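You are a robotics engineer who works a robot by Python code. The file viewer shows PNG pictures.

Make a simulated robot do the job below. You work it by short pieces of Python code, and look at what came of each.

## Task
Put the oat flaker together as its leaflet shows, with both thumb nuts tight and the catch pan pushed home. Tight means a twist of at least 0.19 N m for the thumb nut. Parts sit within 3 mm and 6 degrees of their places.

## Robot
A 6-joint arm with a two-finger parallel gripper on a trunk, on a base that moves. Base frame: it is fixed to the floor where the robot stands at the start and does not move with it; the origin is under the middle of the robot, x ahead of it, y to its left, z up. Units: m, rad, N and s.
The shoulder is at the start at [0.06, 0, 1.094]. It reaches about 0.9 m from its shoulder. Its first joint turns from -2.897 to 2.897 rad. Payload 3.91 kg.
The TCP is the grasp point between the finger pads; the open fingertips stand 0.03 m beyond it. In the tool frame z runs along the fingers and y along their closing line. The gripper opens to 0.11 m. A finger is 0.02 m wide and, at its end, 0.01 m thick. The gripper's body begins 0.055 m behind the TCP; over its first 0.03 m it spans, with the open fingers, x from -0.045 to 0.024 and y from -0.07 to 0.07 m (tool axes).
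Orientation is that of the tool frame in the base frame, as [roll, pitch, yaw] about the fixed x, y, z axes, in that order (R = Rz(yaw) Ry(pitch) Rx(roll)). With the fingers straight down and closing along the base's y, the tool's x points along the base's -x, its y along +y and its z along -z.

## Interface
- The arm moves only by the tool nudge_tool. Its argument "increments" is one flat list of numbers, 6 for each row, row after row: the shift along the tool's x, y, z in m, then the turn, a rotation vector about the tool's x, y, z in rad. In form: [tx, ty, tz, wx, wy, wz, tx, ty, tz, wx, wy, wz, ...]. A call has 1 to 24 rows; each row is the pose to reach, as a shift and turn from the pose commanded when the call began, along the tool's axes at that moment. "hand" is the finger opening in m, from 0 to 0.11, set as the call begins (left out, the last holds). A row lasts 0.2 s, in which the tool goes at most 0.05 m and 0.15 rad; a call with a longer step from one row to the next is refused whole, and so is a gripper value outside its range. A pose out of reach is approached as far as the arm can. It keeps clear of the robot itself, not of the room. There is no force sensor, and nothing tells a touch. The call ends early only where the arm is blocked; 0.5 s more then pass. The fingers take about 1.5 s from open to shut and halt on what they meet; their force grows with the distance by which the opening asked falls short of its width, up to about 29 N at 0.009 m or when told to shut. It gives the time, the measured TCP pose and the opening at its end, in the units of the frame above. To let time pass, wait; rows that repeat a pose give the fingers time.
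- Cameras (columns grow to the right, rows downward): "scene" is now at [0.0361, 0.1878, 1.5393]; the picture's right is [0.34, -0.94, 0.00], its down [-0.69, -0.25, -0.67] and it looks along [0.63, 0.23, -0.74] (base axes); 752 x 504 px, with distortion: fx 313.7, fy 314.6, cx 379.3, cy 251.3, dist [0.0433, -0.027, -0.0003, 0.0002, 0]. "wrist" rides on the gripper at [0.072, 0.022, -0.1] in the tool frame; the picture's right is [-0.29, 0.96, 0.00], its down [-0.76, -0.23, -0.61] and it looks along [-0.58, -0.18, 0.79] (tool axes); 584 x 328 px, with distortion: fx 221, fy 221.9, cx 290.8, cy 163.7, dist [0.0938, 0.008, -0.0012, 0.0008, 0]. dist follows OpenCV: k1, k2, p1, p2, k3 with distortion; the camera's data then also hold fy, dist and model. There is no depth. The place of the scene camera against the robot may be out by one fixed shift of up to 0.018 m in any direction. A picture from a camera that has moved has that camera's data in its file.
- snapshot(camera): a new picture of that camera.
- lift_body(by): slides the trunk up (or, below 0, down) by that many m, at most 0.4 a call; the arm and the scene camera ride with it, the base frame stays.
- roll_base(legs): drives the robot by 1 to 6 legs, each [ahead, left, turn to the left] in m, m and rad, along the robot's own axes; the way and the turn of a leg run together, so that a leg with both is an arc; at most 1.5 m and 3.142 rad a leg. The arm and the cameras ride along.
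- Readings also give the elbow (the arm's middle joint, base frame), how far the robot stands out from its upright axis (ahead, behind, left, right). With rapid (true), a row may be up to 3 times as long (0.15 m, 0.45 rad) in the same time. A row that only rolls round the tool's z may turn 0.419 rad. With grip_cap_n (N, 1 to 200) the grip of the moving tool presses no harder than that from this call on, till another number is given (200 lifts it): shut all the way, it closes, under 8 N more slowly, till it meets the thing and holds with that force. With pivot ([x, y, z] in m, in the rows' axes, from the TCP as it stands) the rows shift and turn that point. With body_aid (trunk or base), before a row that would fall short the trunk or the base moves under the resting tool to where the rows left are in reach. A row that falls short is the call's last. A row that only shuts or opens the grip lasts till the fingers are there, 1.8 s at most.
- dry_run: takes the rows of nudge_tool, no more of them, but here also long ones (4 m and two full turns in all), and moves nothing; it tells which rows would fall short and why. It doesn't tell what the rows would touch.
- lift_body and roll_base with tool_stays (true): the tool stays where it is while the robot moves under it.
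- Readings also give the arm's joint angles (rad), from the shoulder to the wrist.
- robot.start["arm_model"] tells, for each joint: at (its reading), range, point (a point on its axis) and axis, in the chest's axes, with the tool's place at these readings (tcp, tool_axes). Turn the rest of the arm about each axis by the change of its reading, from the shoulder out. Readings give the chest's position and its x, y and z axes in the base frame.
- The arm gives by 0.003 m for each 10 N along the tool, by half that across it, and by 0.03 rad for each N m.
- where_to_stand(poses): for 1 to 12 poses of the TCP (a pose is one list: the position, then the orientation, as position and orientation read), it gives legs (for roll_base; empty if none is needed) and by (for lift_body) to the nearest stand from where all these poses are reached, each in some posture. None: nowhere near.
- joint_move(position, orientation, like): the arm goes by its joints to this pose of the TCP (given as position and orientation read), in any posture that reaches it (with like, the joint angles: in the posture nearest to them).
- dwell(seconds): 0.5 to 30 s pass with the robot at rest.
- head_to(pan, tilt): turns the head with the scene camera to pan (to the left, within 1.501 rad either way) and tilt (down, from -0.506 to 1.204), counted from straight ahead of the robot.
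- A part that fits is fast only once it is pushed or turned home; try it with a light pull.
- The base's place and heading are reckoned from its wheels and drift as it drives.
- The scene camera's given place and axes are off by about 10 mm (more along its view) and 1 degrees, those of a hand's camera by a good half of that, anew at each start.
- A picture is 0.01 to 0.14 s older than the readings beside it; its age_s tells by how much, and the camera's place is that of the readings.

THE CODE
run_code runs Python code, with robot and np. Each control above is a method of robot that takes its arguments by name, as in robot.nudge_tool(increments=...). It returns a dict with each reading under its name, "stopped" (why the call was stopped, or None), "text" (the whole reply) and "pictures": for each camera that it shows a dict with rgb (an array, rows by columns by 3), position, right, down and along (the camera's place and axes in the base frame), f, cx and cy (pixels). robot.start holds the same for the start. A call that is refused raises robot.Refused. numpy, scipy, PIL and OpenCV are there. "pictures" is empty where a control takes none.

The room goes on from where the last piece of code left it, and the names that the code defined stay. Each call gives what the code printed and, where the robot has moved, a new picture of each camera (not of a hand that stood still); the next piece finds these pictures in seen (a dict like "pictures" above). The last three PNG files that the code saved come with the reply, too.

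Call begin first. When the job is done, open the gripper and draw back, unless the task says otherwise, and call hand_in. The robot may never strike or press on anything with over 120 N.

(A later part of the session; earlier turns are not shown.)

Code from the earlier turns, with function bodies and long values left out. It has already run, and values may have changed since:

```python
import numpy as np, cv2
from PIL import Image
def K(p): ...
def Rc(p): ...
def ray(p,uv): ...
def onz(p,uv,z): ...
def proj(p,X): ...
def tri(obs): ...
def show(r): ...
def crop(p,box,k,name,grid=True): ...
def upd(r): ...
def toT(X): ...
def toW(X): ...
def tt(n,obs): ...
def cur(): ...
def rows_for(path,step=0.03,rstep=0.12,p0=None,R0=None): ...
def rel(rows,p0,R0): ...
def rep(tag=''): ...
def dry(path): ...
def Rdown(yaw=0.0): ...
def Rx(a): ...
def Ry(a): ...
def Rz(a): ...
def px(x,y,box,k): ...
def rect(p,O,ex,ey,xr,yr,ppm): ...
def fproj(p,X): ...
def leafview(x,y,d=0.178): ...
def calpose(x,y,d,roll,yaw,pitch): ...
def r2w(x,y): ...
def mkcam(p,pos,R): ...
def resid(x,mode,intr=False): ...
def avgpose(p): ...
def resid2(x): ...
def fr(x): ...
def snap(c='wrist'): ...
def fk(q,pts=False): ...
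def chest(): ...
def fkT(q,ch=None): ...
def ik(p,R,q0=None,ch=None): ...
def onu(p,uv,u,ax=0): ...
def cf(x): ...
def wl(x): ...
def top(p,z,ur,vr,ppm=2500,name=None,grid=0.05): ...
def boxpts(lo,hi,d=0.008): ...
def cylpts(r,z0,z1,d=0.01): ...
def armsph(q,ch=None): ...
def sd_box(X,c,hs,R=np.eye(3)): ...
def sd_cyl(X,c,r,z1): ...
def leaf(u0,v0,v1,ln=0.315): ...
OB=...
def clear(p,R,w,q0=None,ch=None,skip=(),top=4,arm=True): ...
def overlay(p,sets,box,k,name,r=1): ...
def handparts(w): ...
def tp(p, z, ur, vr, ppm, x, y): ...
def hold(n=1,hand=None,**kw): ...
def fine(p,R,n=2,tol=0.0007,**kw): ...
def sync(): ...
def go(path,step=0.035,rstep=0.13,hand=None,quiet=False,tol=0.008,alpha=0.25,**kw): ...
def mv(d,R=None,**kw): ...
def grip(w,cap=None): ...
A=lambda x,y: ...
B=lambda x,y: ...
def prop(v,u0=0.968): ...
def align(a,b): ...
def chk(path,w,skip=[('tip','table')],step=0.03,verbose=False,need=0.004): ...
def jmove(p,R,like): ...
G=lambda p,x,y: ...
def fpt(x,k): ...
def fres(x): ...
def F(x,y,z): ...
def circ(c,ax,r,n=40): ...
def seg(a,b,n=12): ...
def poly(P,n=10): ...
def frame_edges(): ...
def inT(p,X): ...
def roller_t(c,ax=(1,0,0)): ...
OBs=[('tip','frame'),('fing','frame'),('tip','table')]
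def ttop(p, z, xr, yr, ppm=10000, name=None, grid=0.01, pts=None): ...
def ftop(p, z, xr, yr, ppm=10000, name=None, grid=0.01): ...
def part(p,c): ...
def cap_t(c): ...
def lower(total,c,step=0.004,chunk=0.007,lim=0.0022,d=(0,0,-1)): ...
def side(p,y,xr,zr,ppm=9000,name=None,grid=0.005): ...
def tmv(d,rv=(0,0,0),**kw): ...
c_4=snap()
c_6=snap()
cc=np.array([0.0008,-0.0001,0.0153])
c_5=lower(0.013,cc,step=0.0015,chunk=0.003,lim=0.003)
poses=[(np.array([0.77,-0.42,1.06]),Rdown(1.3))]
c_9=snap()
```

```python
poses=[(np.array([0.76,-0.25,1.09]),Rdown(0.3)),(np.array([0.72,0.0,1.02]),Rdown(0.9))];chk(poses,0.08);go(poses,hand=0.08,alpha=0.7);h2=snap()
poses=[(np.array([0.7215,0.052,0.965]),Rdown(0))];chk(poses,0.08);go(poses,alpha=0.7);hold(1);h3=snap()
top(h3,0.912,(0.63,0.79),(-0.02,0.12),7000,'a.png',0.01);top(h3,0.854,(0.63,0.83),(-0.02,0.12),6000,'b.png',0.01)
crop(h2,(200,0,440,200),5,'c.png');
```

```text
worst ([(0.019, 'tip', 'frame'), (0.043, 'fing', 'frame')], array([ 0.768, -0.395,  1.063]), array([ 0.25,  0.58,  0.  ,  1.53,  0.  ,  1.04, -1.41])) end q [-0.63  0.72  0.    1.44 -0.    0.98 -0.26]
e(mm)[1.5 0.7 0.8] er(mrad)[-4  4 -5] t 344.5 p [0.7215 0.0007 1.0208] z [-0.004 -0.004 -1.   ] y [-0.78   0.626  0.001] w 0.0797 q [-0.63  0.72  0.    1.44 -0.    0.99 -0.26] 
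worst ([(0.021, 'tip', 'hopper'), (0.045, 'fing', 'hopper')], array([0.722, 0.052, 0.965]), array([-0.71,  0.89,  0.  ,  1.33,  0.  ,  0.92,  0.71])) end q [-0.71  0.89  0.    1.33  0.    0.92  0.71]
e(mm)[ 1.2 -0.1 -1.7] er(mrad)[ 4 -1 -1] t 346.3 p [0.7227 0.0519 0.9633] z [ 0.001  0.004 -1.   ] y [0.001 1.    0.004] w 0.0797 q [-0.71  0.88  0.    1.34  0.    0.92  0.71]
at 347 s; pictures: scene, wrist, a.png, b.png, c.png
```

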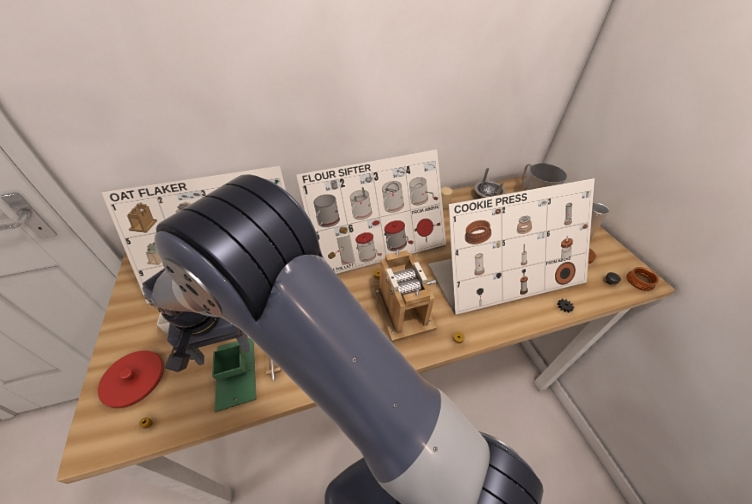

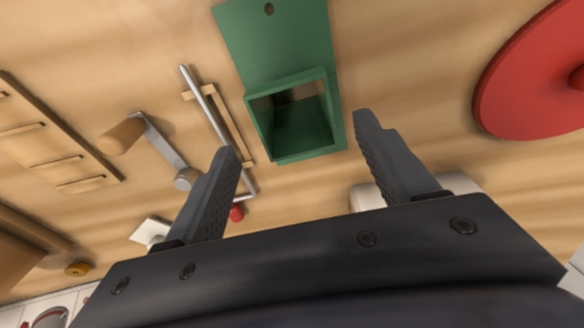

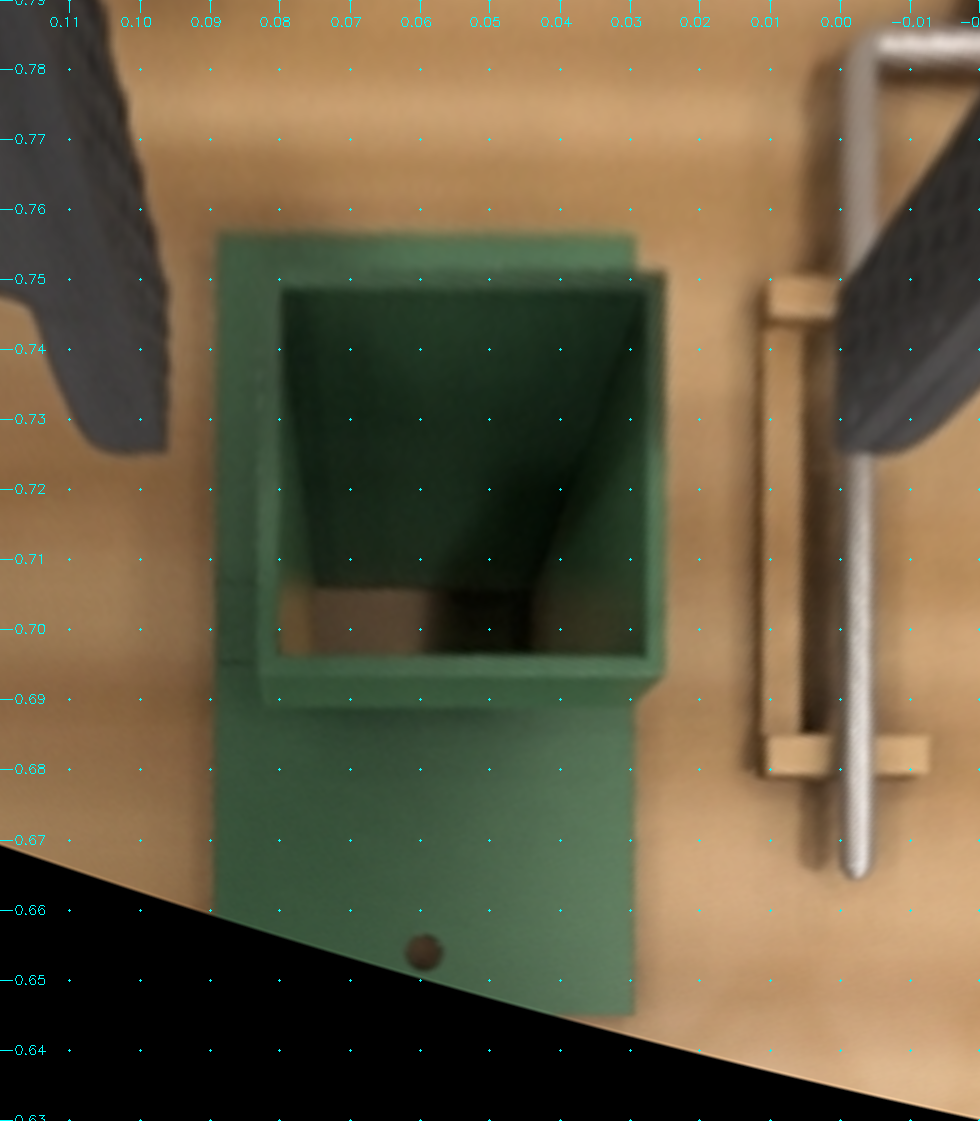

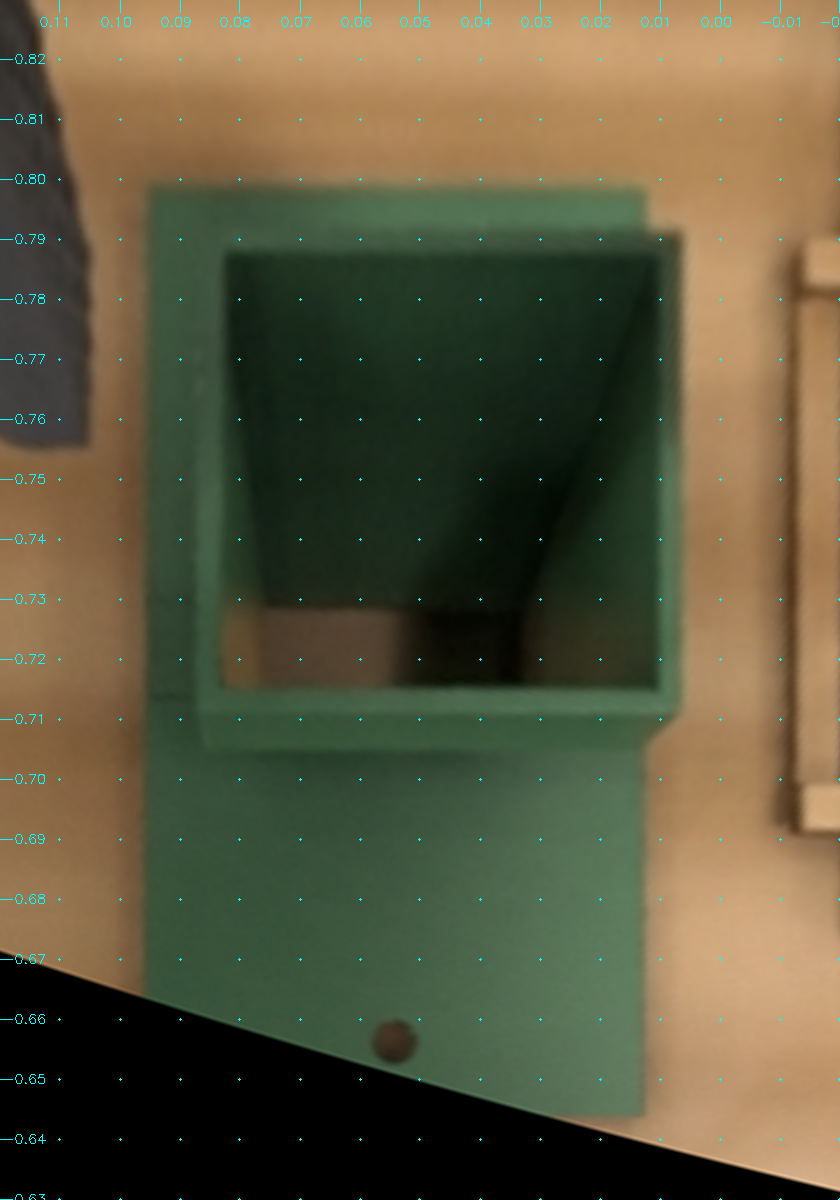

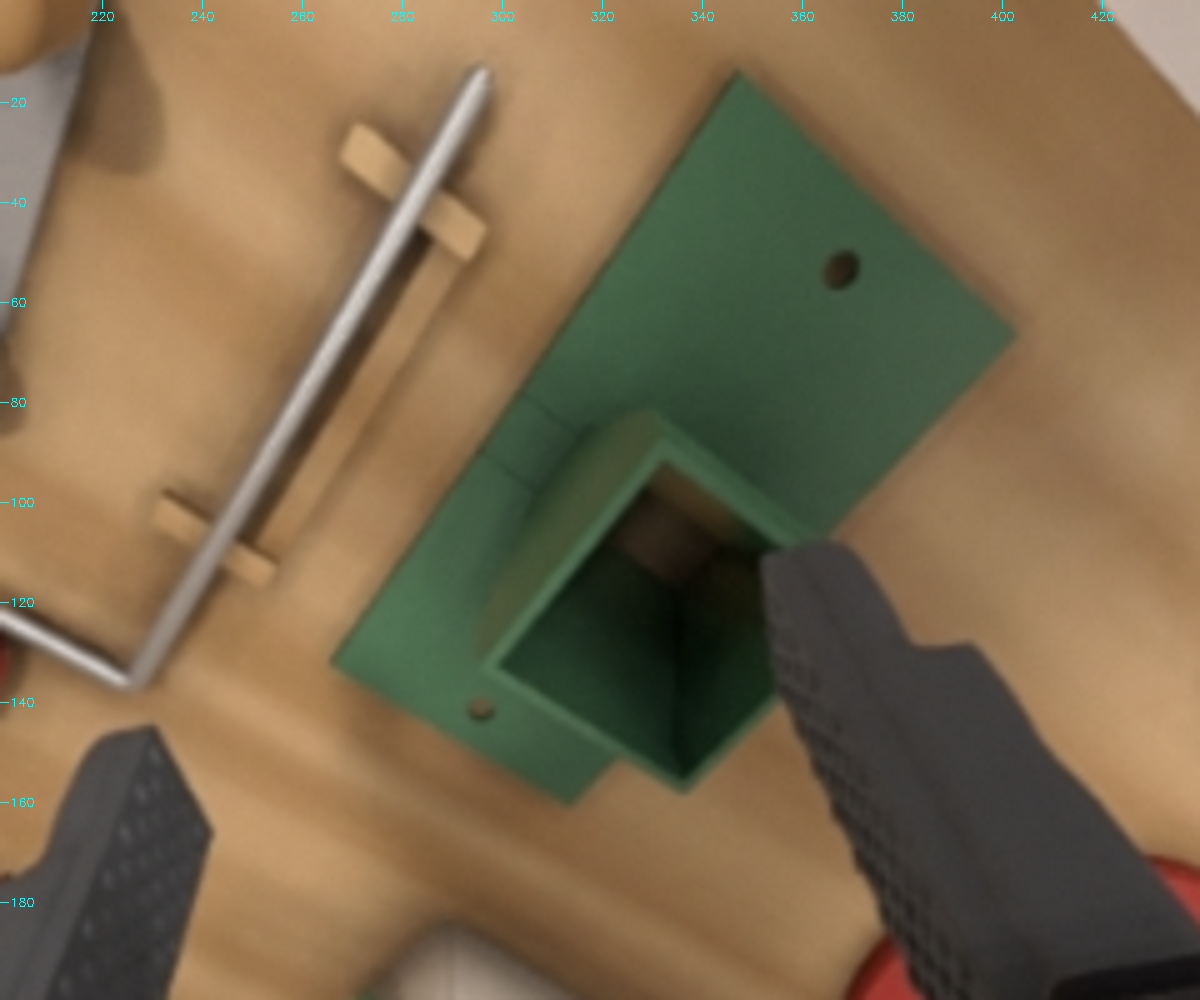

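```python
go((np.array([0.7217,0.054,0.921]),Rdown(-0.003)),step=0.01,alpha=0);grip(0.0,cap=200);h4=snap()
mv([0,0,0.03],step=0.008);h5=snap();print(h4['tp'],h4['tR'][:,2])
zp=h4['tp'][2]-0.853;print(zp)
Image.fromarray(np.hstack([ttop(k,zp,(-0.085,0.085),(-0.05,0.05),7000,None,0.005) for k in(h4,h5)])).save('a.png')
```

```text
e(mm)[ 0.4  0.4 -0.4] er(mrad)[-6  2  5] t 348.0 p [0.7221 0.0544 0.9206] z [-0.002 -0.006 -1.   ] y [-0.002  1.    -0.006] w 0.0797 q [-0.72  0.97  0.    1.33 -0.    0.85  0.72] 
grip 0.0573 None
e(mm)[ 0.5 -0.2  1. ] er(mrad)[-3  1  4] t 350.9 p [0.7222 0.0538 0.952 ] z [-0.001 -0.003 -1.   ] y [-0.001  1.    -0.003] w 0.0573 q [-0.72  0.91  0.    1.33 -0.    0.9   0.72] 
[0.7216 0.0548 0.9215] [ 0.0001 -0.0016 -1.    ]
0.06845804071570627
at 351 s; pictures: scene, wrist, a.png
```

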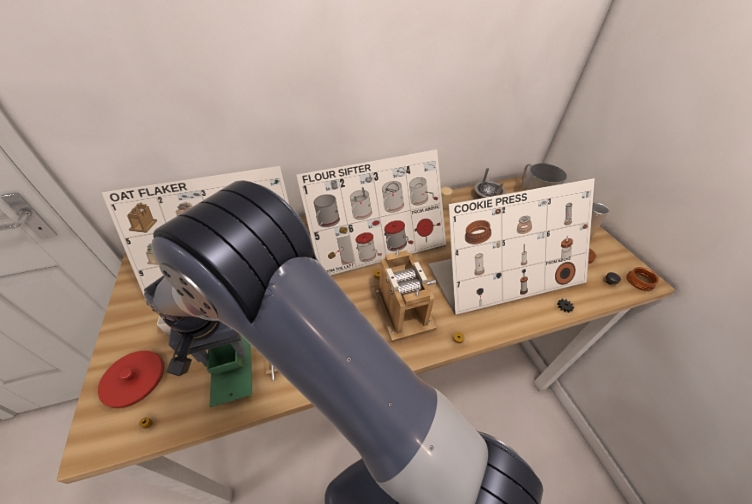

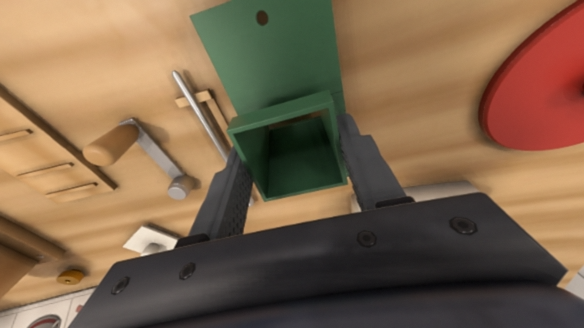

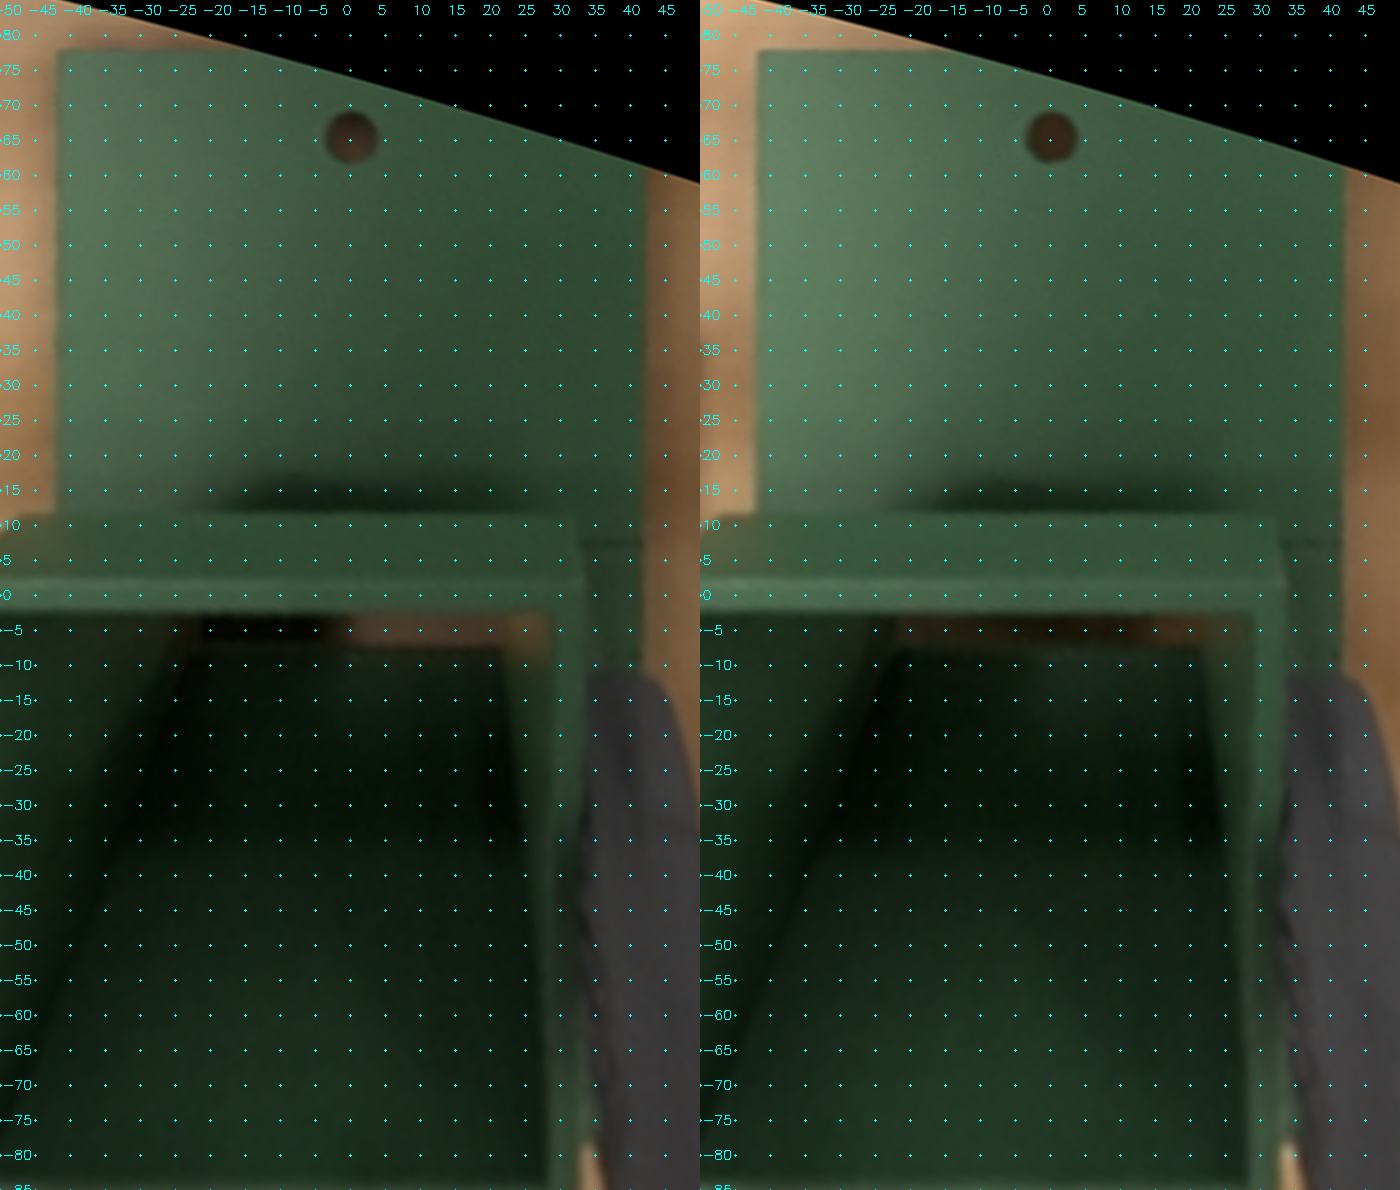

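```python
hh=np.array([0.0653,0.0002,0.0685]);hc_=np.array([0.0003,-0.0002,0.0685])
Rh=Rdown(0.0015);tgt=F(0,0,1.003)-Rh@hc_
poses=[(np.array([0.725,0.04,1.13]),Rdown(0)),(np.array([0.76,-0.25,1.14]),Rh),(tgt+[0,0,0.06],Rh),(tgt+[0,0,0.026],Rh)]
chk(poses,0.058,skip=OBs);go(poses,alpha=0.7);mv([0,0,-0.004],step=0.002);h6=snap()
def yawof(p): return np.arctan2(-p['tR'][1,0],-p['tR'][0,0])
print(part(h6,hh),part(h6,hc_),yawof(h6),h6['tR'][:,2])
ttop(h6,0.0685,(0.045,0.085),(-0.02,0.02),20000,'a.png',0.005);
```

```text
worst ([(0.037, 'tip', 'hopper'), (0.061, 'fing', 'hopper')], array([0.722, 0.052, 0.981]), array([-0.71,  0.86,  0.  ,  1.33,  0.  ,  0.96,  0.71])) end q [ 0.22  0.52  0.    1.5   0.    1.12 -0.22]
e(mm)[-0.1  0.6  1.7] er(mrad)[-2  1 -1] t 355.9 p [ 0.7679 -0.3791  1.0992] z [-0.001 -0.002 -1.   ] y [-0.001  1.    -0.002] w 0.0573 q [ 0.22  0.51  0.    1.5  -0.    1.13 -0.22] 
e(mm)[-0.2 -0.1 -0.7] er(mrad)[0 1 0] t 356.8 p [ 0.7678 -0.3794  1.094 ] z [-0.002 -0.002 -1.   ] y [-0.001  1.    -0.002] w 0.0573 q [ 0.22  0.52  0.    1.5  -0.    1.12 -0.22] 
[-0.0652  0.0004  1.026 ] [-0.0002  0.0004  1.0259] 0.001581219288218766 [-0.0016 -0.0021 -1.    ]
at 357 s; pictures: scene, wrist, a.png
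```

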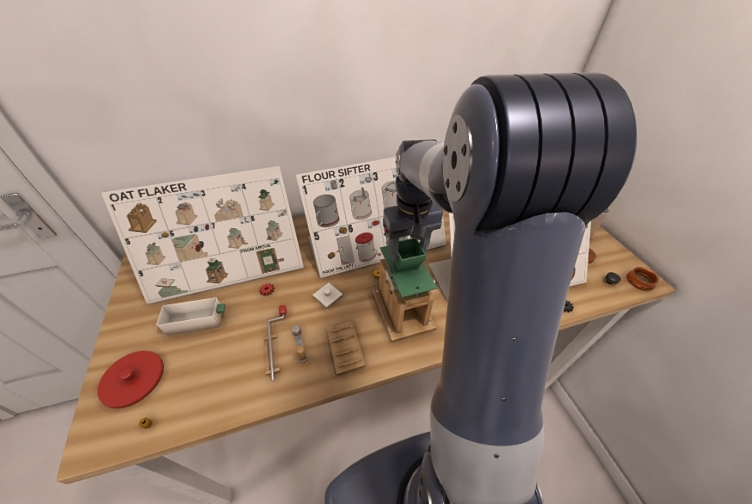

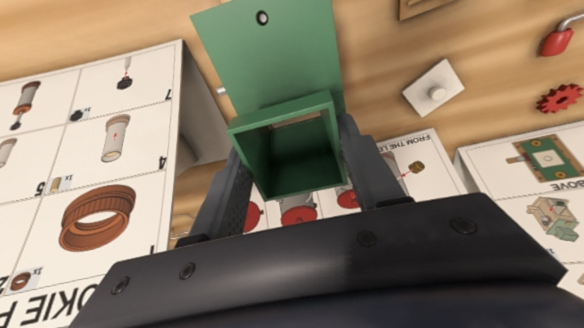

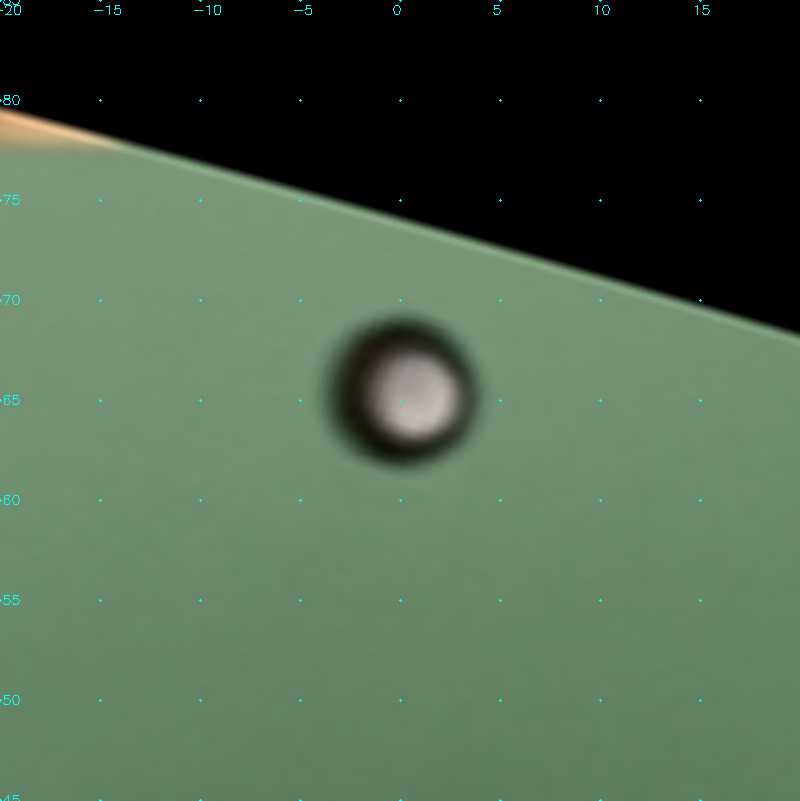

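```python
mv([0.0005,-0.0004,-0.003],step=0.002);h7=snap();print(part(h7,hh),yawof(h7))
h8=lower(0.0205,hh,step=0.0015,chunk=0.003,lim=0.002)
Image.fromarray(np.hstack([ttop(k,0.0685,(0.045,0.085),(-0.02,0.02),15000,None,0.005) for k in(h7,h8)])).save('a.png');print(yawof(h8))
```

```text
e(mm)[-0.1 -1.2  0.8] er(mrad)[0 1 0] t 357.4 p [ 0.7683 -0.3809  1.0925] z [-0.002 -0.002 -1.   ] y [-0.001  1.    -0.002] w 0.0573 q [ 0.22  0.52  0.    1.51 -0.    1.11 -0.22] 
[-0.065  -0.0006  1.0239] 0.0008111079265276395
done 3.0 part [ -64.4   -0.5 1020.5] lag [ 0.2 -0.3  0.2] er [-0.  1. -0.]
done 6.0 part [ -66.1   -0.3 1018.7] lag [-1.5 -0.2  1.5] er [-0.  0. -0.]
done 9.0 part [ -64.6    0.1 1014.9] lag [0.1 0.1 0.6] er [-0.  1. -0.]
done 12.0 part [ -65.1    0.5 1010.6] lag [-0.4  0.7 -0.7] er [-0.  1. -0.]
done 15.0 part [ -65.6    0.4 1008.1] lag [-0.9  0.4 -0.1] er [-0.  0. -0.]
done 18.0 part [ -64.5   -0.3 1004.3] lag [ 0.1 -0.2 -0.9] er [-0.  0. -0.]
done 20.5 part [ -65.1    0.  1003.8] lag [-0.5  0.1  1.1] er [-0.  1. -0.]
0.0005032090666333152
at 362 s; pictures: scene, wrist, a.png
```

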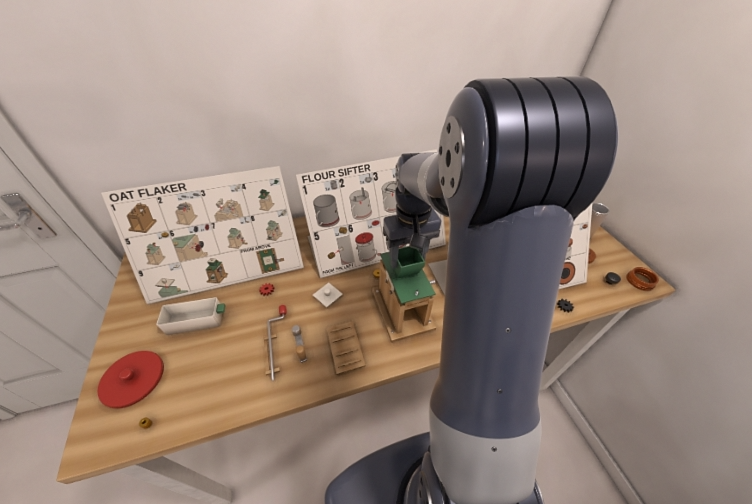

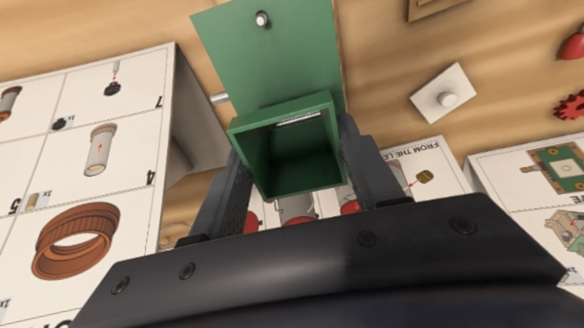

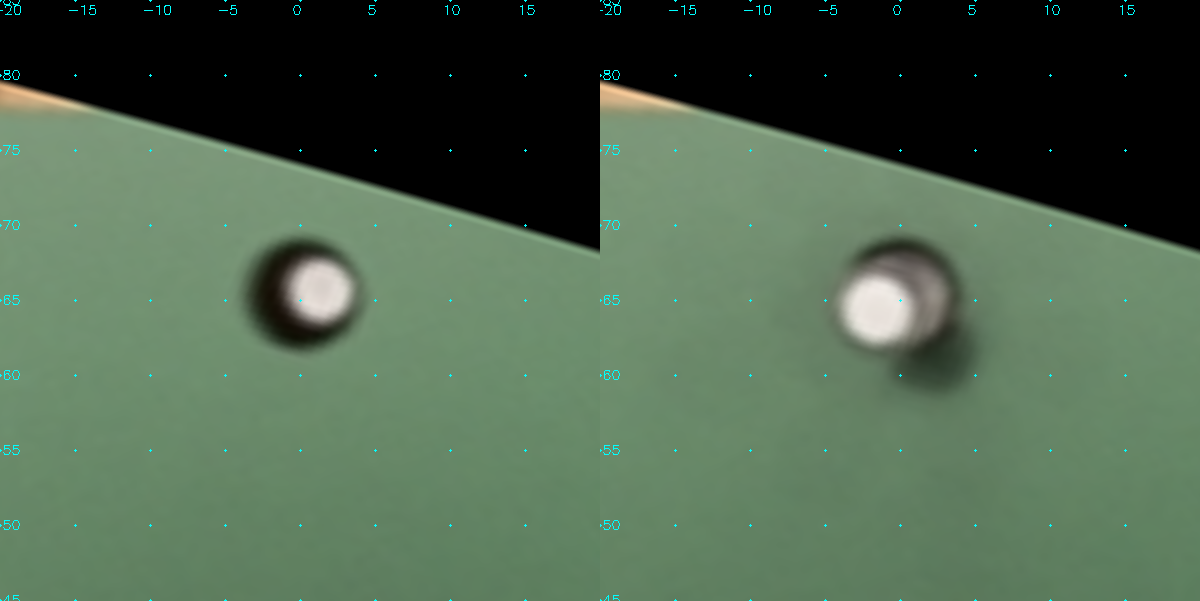

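```python
mv([0,0,-0.0005],step=0.002);grip(0.075);mv([0,0,0.06],step=0.012)
OB['hopper']=lambda X:sd_box(X,F(0,0,1.033),np.array([0.03,0.03,0.03]))
OB['frame']=lambda X:sd_box(X,F(0,0,0.927),np.array([0.078,0.043,0.077]))
OB['studs']=lambda X:np.minimum(sd_cyl(X,F(0.065,0,0),0.004,1.018),sd_cyl(X,F(-0.065,0,0),0.004,1.018))
poses=[(np.array([0.80,-0.37,1.12]),Rdown(-1.4)),(np.array([0.84,-0.35,1.11]),Rdown(-2.3))];chk(poses,0.075);go(poses,alpha=0.6);h9=snap()
ftop(h9,1.003,(-0.02,0.10),(-0.06,0.06),8000,'a.png',0.005)
top(h9,0.859,(0.84,0.96),(-0.42,-0.28),8000,'b.png',0.01);
```

```text
e(mm)[ 0.5 -0.3 -0.3] er(mrad)[0 0 0] t 362.8 p [ 0.7689 -0.38    1.0704] z [-0.001 -0.002 -1.   ] y [-0.001  1.    -0.002] w 0.0573 q [ 0.22  0.56  0.    1.53 -0.    1.05 -0.22] 
grip 0.0752 None
e(mm)[-0.5  1.1 -0.2] er(mrad)[0 0 0] t 365.5 p [ 0.768  -0.3786  1.1305] z [-0.001 -0.002 -1.   ] y [-0.001  1.    -0.002] w 0.0752 q [ 0.22  0.47  0.    1.45 -0.    1.22 -0.22] 
worst ([(0.021, 'tip', 'hopper'), (0.045, 'fing', 'hopper')], array([ 0.827, -0.357,  1.113]), array([0.14, 0.63, 0.  , 1.27, 0.  , 1.25, 1.86])) end q [0.13 0.66 0.   1.22 0.   1.26 2.17]
e(mm)[1.1 0.4 0.6] er(mrad)[-3  2  0] t 369.6 p [ 0.8411 -0.3496  1.1106] z [-0.002 -0.003 -1.   ] y [ 0.746 -0.666  0.001] w 0.0752 q [ 0.13  0.66  0.    1.22 -0.    1.26  2.17]
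at 370 s; pictures: scene, wrist, a.png, b.png
```

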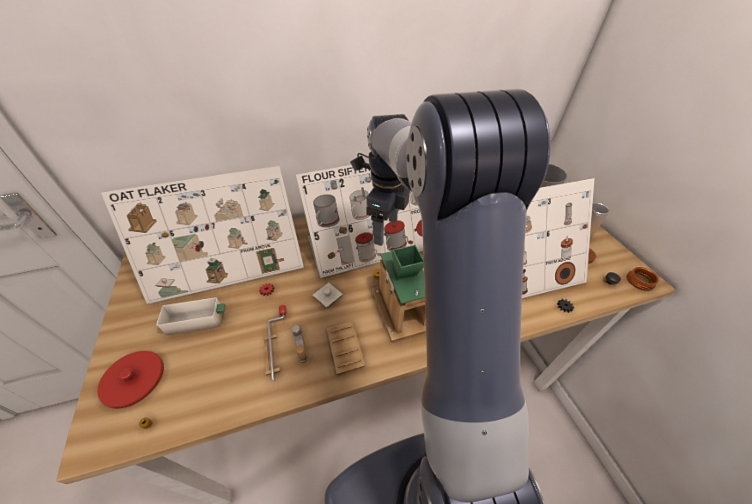

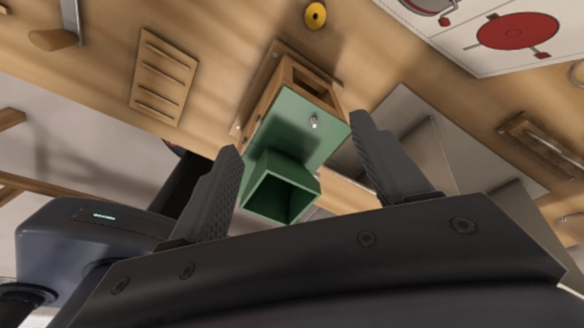

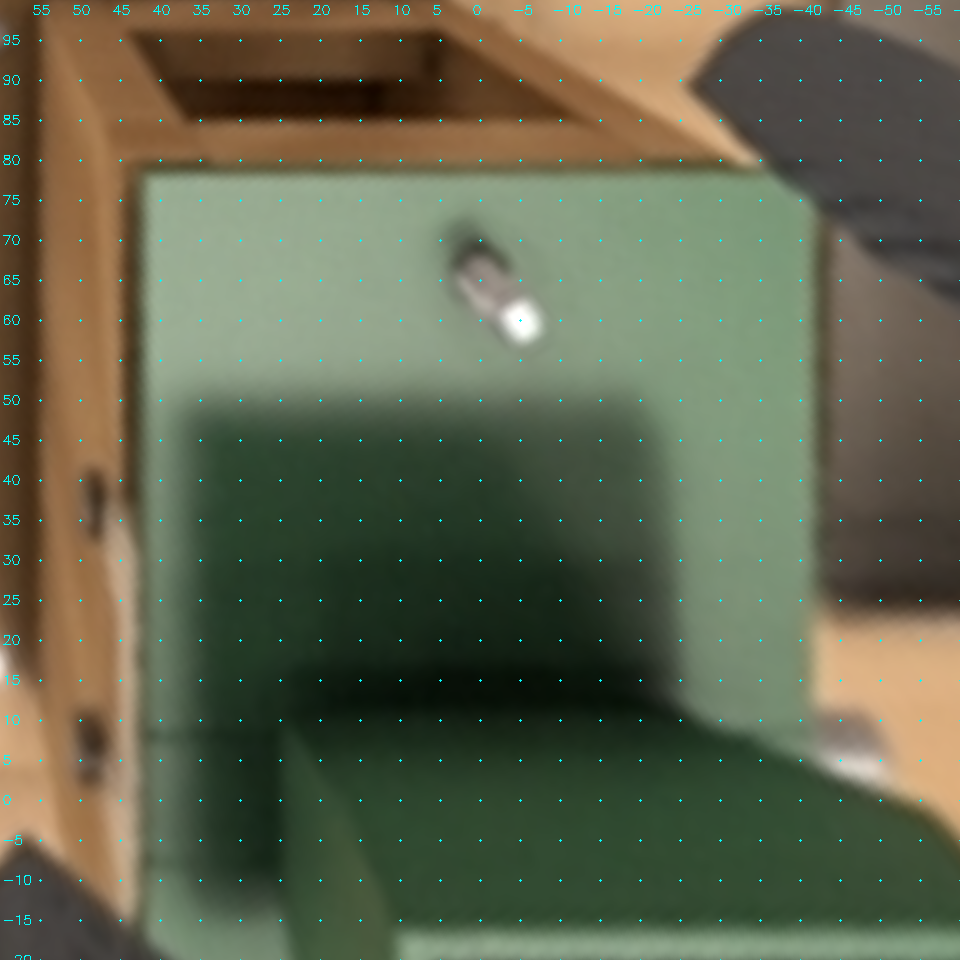

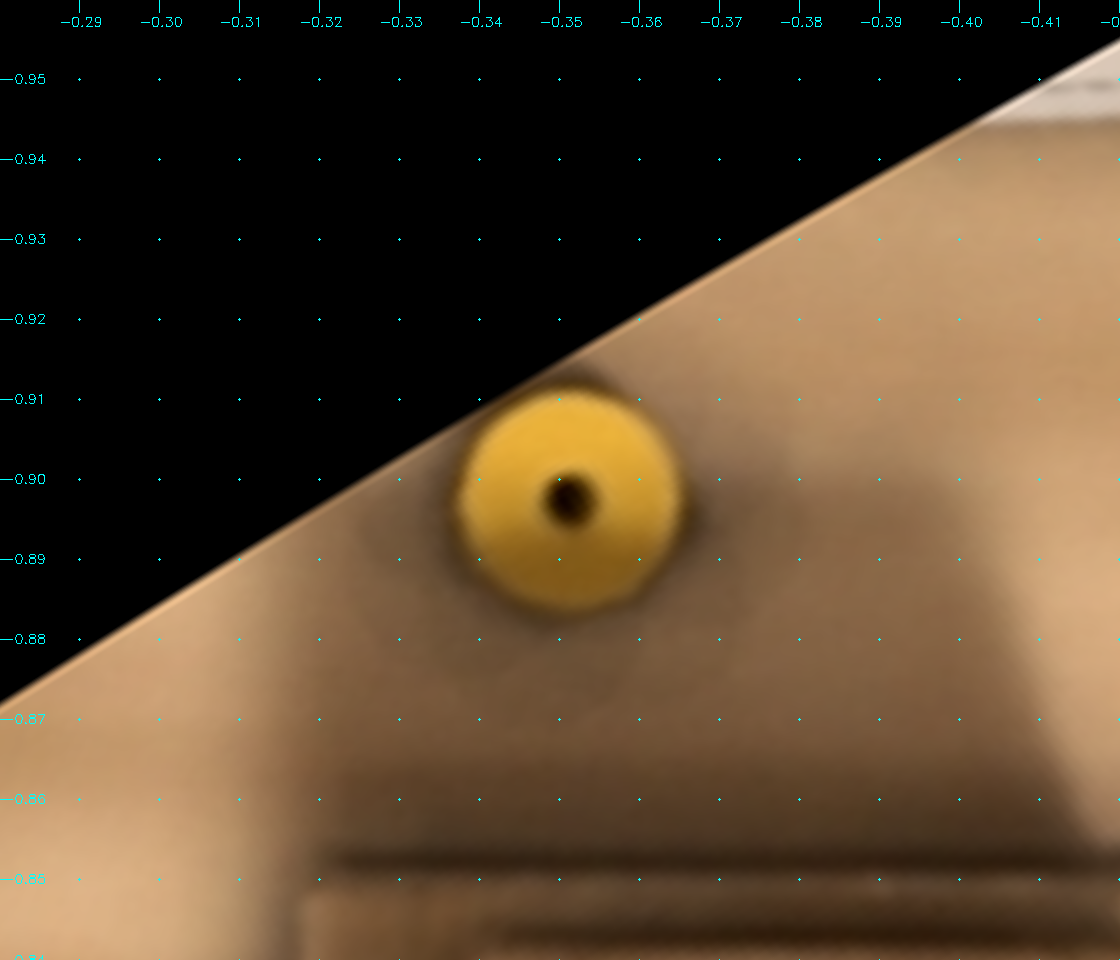

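```python
OB['sifter']=leaf(0.945,-0.596,-0.18,0.305)
Rn=Rdown(0.0)
poses=[(np.array([0.75,-0.38,1.14]),Rdown(-1.0)),(np.array([0.64,-0.47,1.10]),Rn),(np.array([0.638,-0.482,0.905]),Rn)];chk(poses,0.042,need=0.002)
go(poses,hand=0.042,alpha=0.7);mv([0,0,-0.004],step=0.003);n1=snap();print(n1['tp'])
def nutfit(p,zw,guess=None,show=None):
    # fit the yellow top face as a circle on world plane z=zw; returns centre in tool frame and diameter
    zt=(p['tp'][2]-zw)
    ppm=10000;im=ttop(p,zt,(-0.025,0.025),(-0.025,0.025),ppm,None,1.0)
    return im,zt
ttop(n1,n1['tp'][2]-0.859,(-0.025,0.025),(-0.025,0.025),18000,'a.png',0.005);
```

```text
worst ([(0.006, 'body', 'frame'), (0.044, 'body', 'studs')], array([ 0.638, -0.48 ,  0.933]), array([ 0.57,  0.7 ,  0.  ,  1.89,  0.  ,  0.55, -0.57])) end q [ 0.57  0.78  0.    1.89  0.    0.48 -0.57]
e(mm)[ 0.1 -2.5 -1.3] er(mrad)[ 4 -5 -1] t 374.8 p [ 0.6381 -0.4845  0.9037] z [ 0.005  0.004 -1.   ] y [0.001 1.    0.004] w 0.0427 q [ 0.58  0.78  0.    1.89  0.01  0.47 -0.6 ] 
e(mm)[-1.5  0.9 -0.5] er(mrad)[ 1 -2  0] t 375.6 p [ 0.6365 -0.4829  0.8996] z [ 0.005  0.004 -1.   ] y [0.001 1.    0.004] w 0.0427 q [ 0.58  0.79  0.    1.89  0.01  0.46 -0.59] 
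[ 0.6371 -0.4834  0.9003]
at 376 s; pictures: scene, wrist, a.png
```

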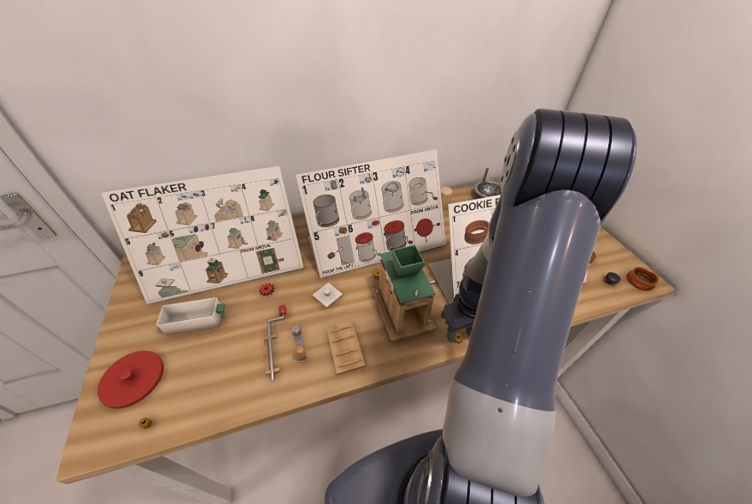

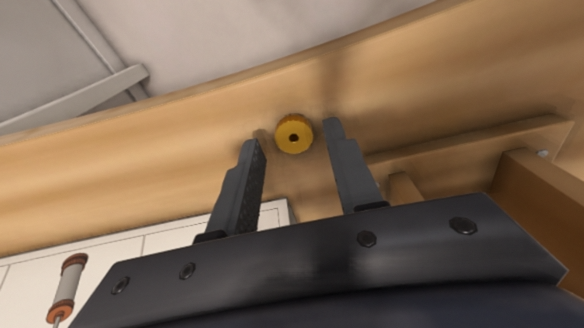

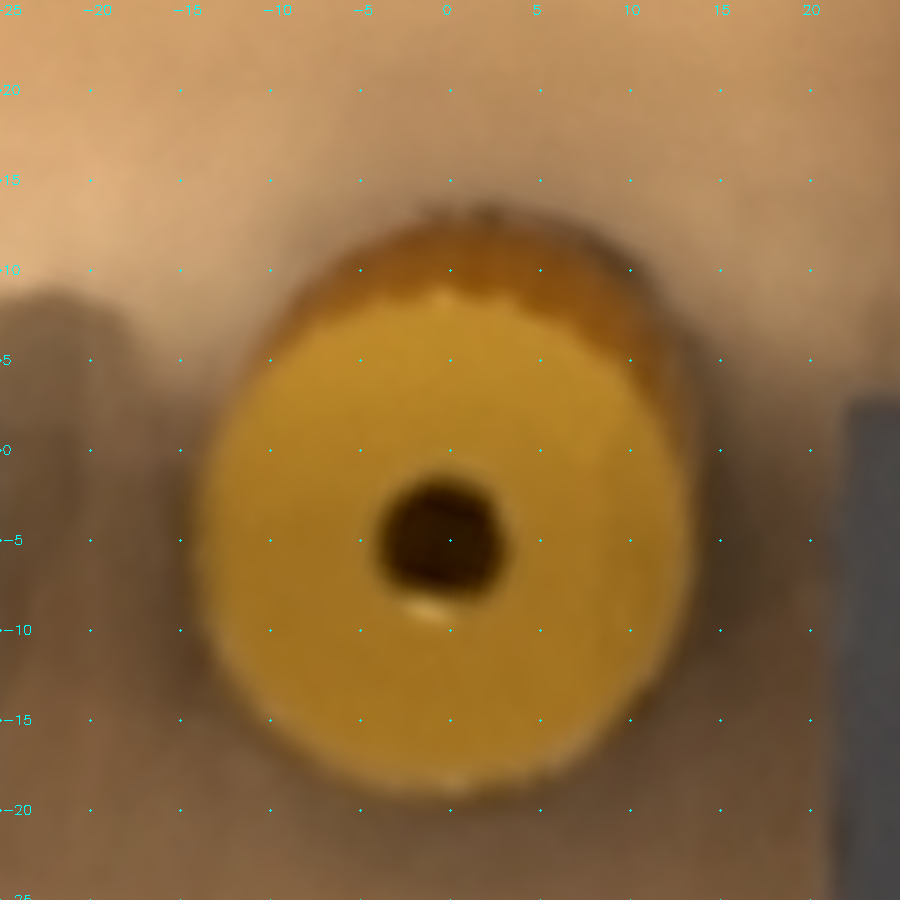

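```python
tmv([-0.0052,-0.0004,0.0],step=0.004);mv([0,0,-0.0185],step=0.005);n2=snap();print(n2['tp'],n2['tR'][:,2])
ttop(n2,n2['tp'][2]-0.8595,(-0.025,0.025),(-0.025,0.025),18000,'a.png',0.005);
```

```text
e(mm)[0.2 0.  1.6] er(mrad)[ 1 -2  0] t 376.6 p [ 0.6435 -0.4841  0.9017] z [ 0.005  0.004 -1.   ] y [0.001 1.    0.004] w 0.0427 q [ 0.57  0.8   0.    1.87  0.01  0.47 -0.58] 
e(mm)[-0.4  0.7  0.4] er(mrad)[ 1 -1  0] t 377.7 p [ 0.6429 -0.4834  0.882 ] z [ 0.004  0.004 -1.   ] y [0.001 1.    0.004] w 0.0427 q [ 0.57  0.85  0.    1.87  0.01  0.42 -0.58] 
[ 0.6422 -0.4831  0.882 ] [ 0.0042  0.0039 -1.    ]
at 378 s; pictures: scene, wrist, a.png
```

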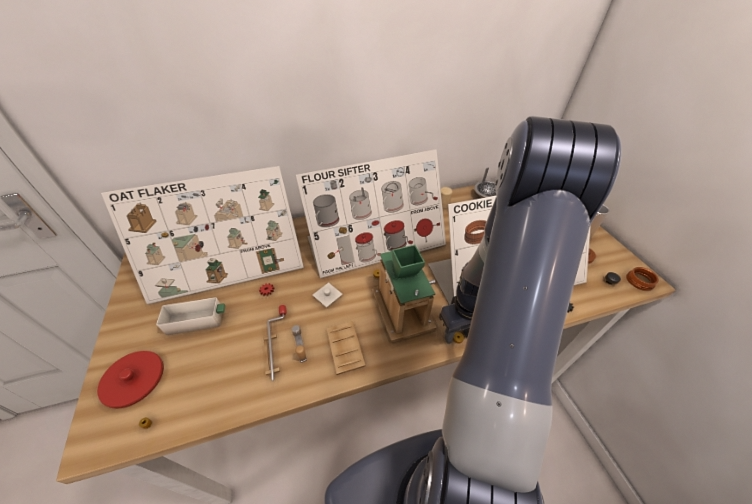

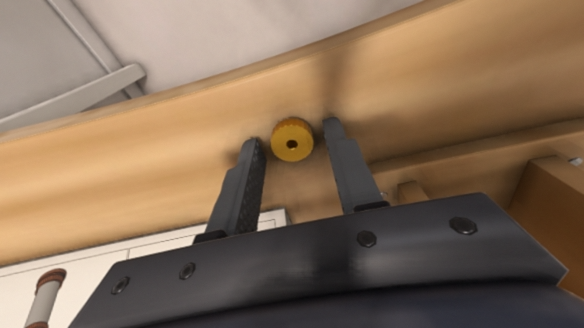

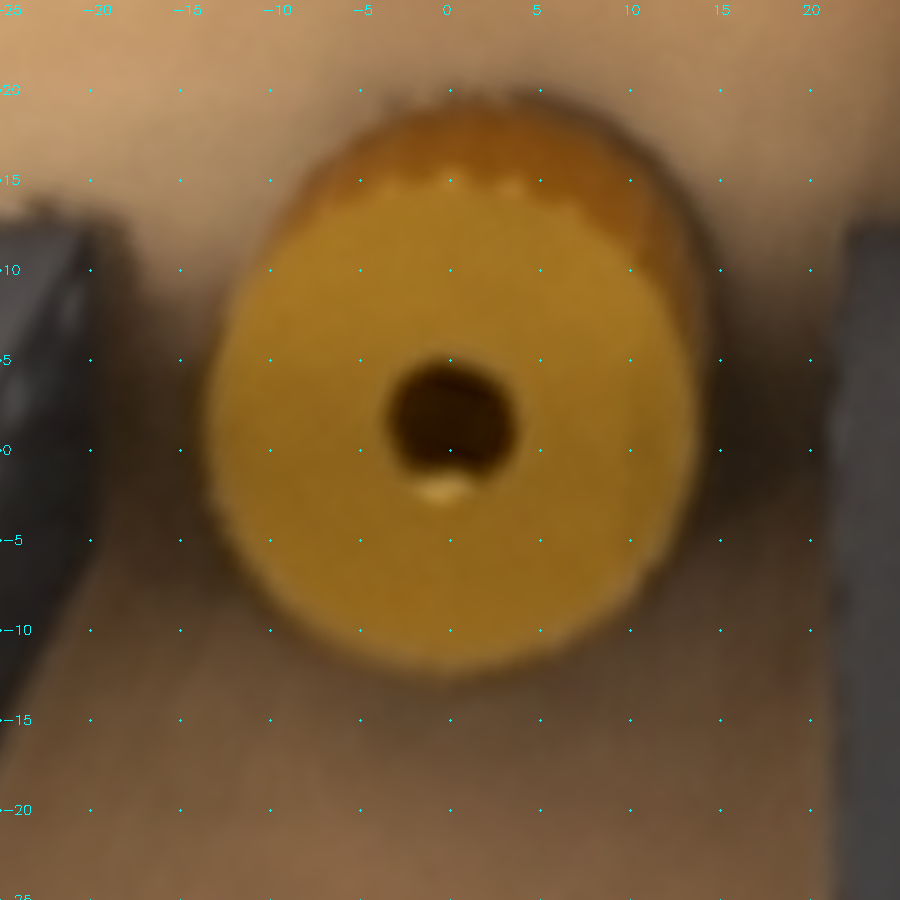

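```python
tmv([0.0004,0,0.0012],step=0.002);grip(0.0,cap=20);n3=snap();print(n3['tp'])
mv([-0.004,-0.004,0.03],step=0.008);n4=snap()
zt=n3['tp'][2]-0.8585;print(zt)
ttop(n4,zt,(-0.025,0.025),(-0.025,0.025),16000,'a.png',0.005)
Rn=Rdown(np.pi/2)
poses=[(np.array([0.635,-0.485,1.10]),Rdown(0)),(F(-0.075,0,1.11),Rn),(F(-0.065,0,1.06),Rn)];chk(poses,0.028,need=0.002)
go(poses,alpha=0.7);mv([0,0,-0.004],step=0.003);n5=snap()
crop(n5,(240,90,350,190),9,'b.png');print(n5['tp'],F(-0.065,0,1.0165))
```

```text
e(mm)[-0.7  1.   0.9] er(mrad)[ 1 -2  0] t 378.4 p [ 0.6422 -0.4832  0.8813] z [ 0.005  0.004 -1.   ] y [0.001 1.    0.004] w 0.0427 q [ 0.57  0.85  0.    1.86  0.01  0.42 -0.58] 
grip 0.0263 None
[ 0.6427 -0.4832  0.8814]
e(mm)[0.2 1.9 0.7] er(mrad)[ 1 -1  0] t 381.6 p [ 0.6391 -0.4863  0.9111] z [ 0.004  0.004 -1.   ] y [0.001 1.    0.004] w 0.0263 q [ 0.59  0.77  0.    1.88  0.01  0.5  -0.6 ] 
0.022882602270925423
worst ([(0.006, 'fing', 'hopper'), (0.011, 'tip', 'hopper')], array([ 0.703, -0.38 ,  1.06 ]), array([ 0.25,  0.43,  0.  ,  1.76, -0.  ,  0.95, -1.82])) end q [ 0.25  0.43  0.    1.76 -0.    0.95 -1.82]
e(mm)[ 1.   1.5 -0.6] er(mrad)[-2 -2 -2] t 386.3 p [ 0.7037 -0.3781  1.0594] z [ 0.002 -0.002 -1.   ] y [-1.     0.002 -0.002] w 0.0263 q [ 0.25  0.43  0.    1.76  0.    0.95 -1.82] 
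e(mm)[-2.3  1.   0.9] er(mrad)[ 1  2 -1] t 387.1 p [ 0.7011 -0.3775  1.0565] z [-0.  0. -1.] y [-1.     0.002  0.   ] w 0.0263 q [ 0.25  0.44  0.    1.77  0.    0.93 -1.82] 
[ 0.7018 -0.3773  1.0572] [ 0.7027 -0.3796  1.0165]
at 387 s; pictures: scene, wrist, a.png, b.png
```

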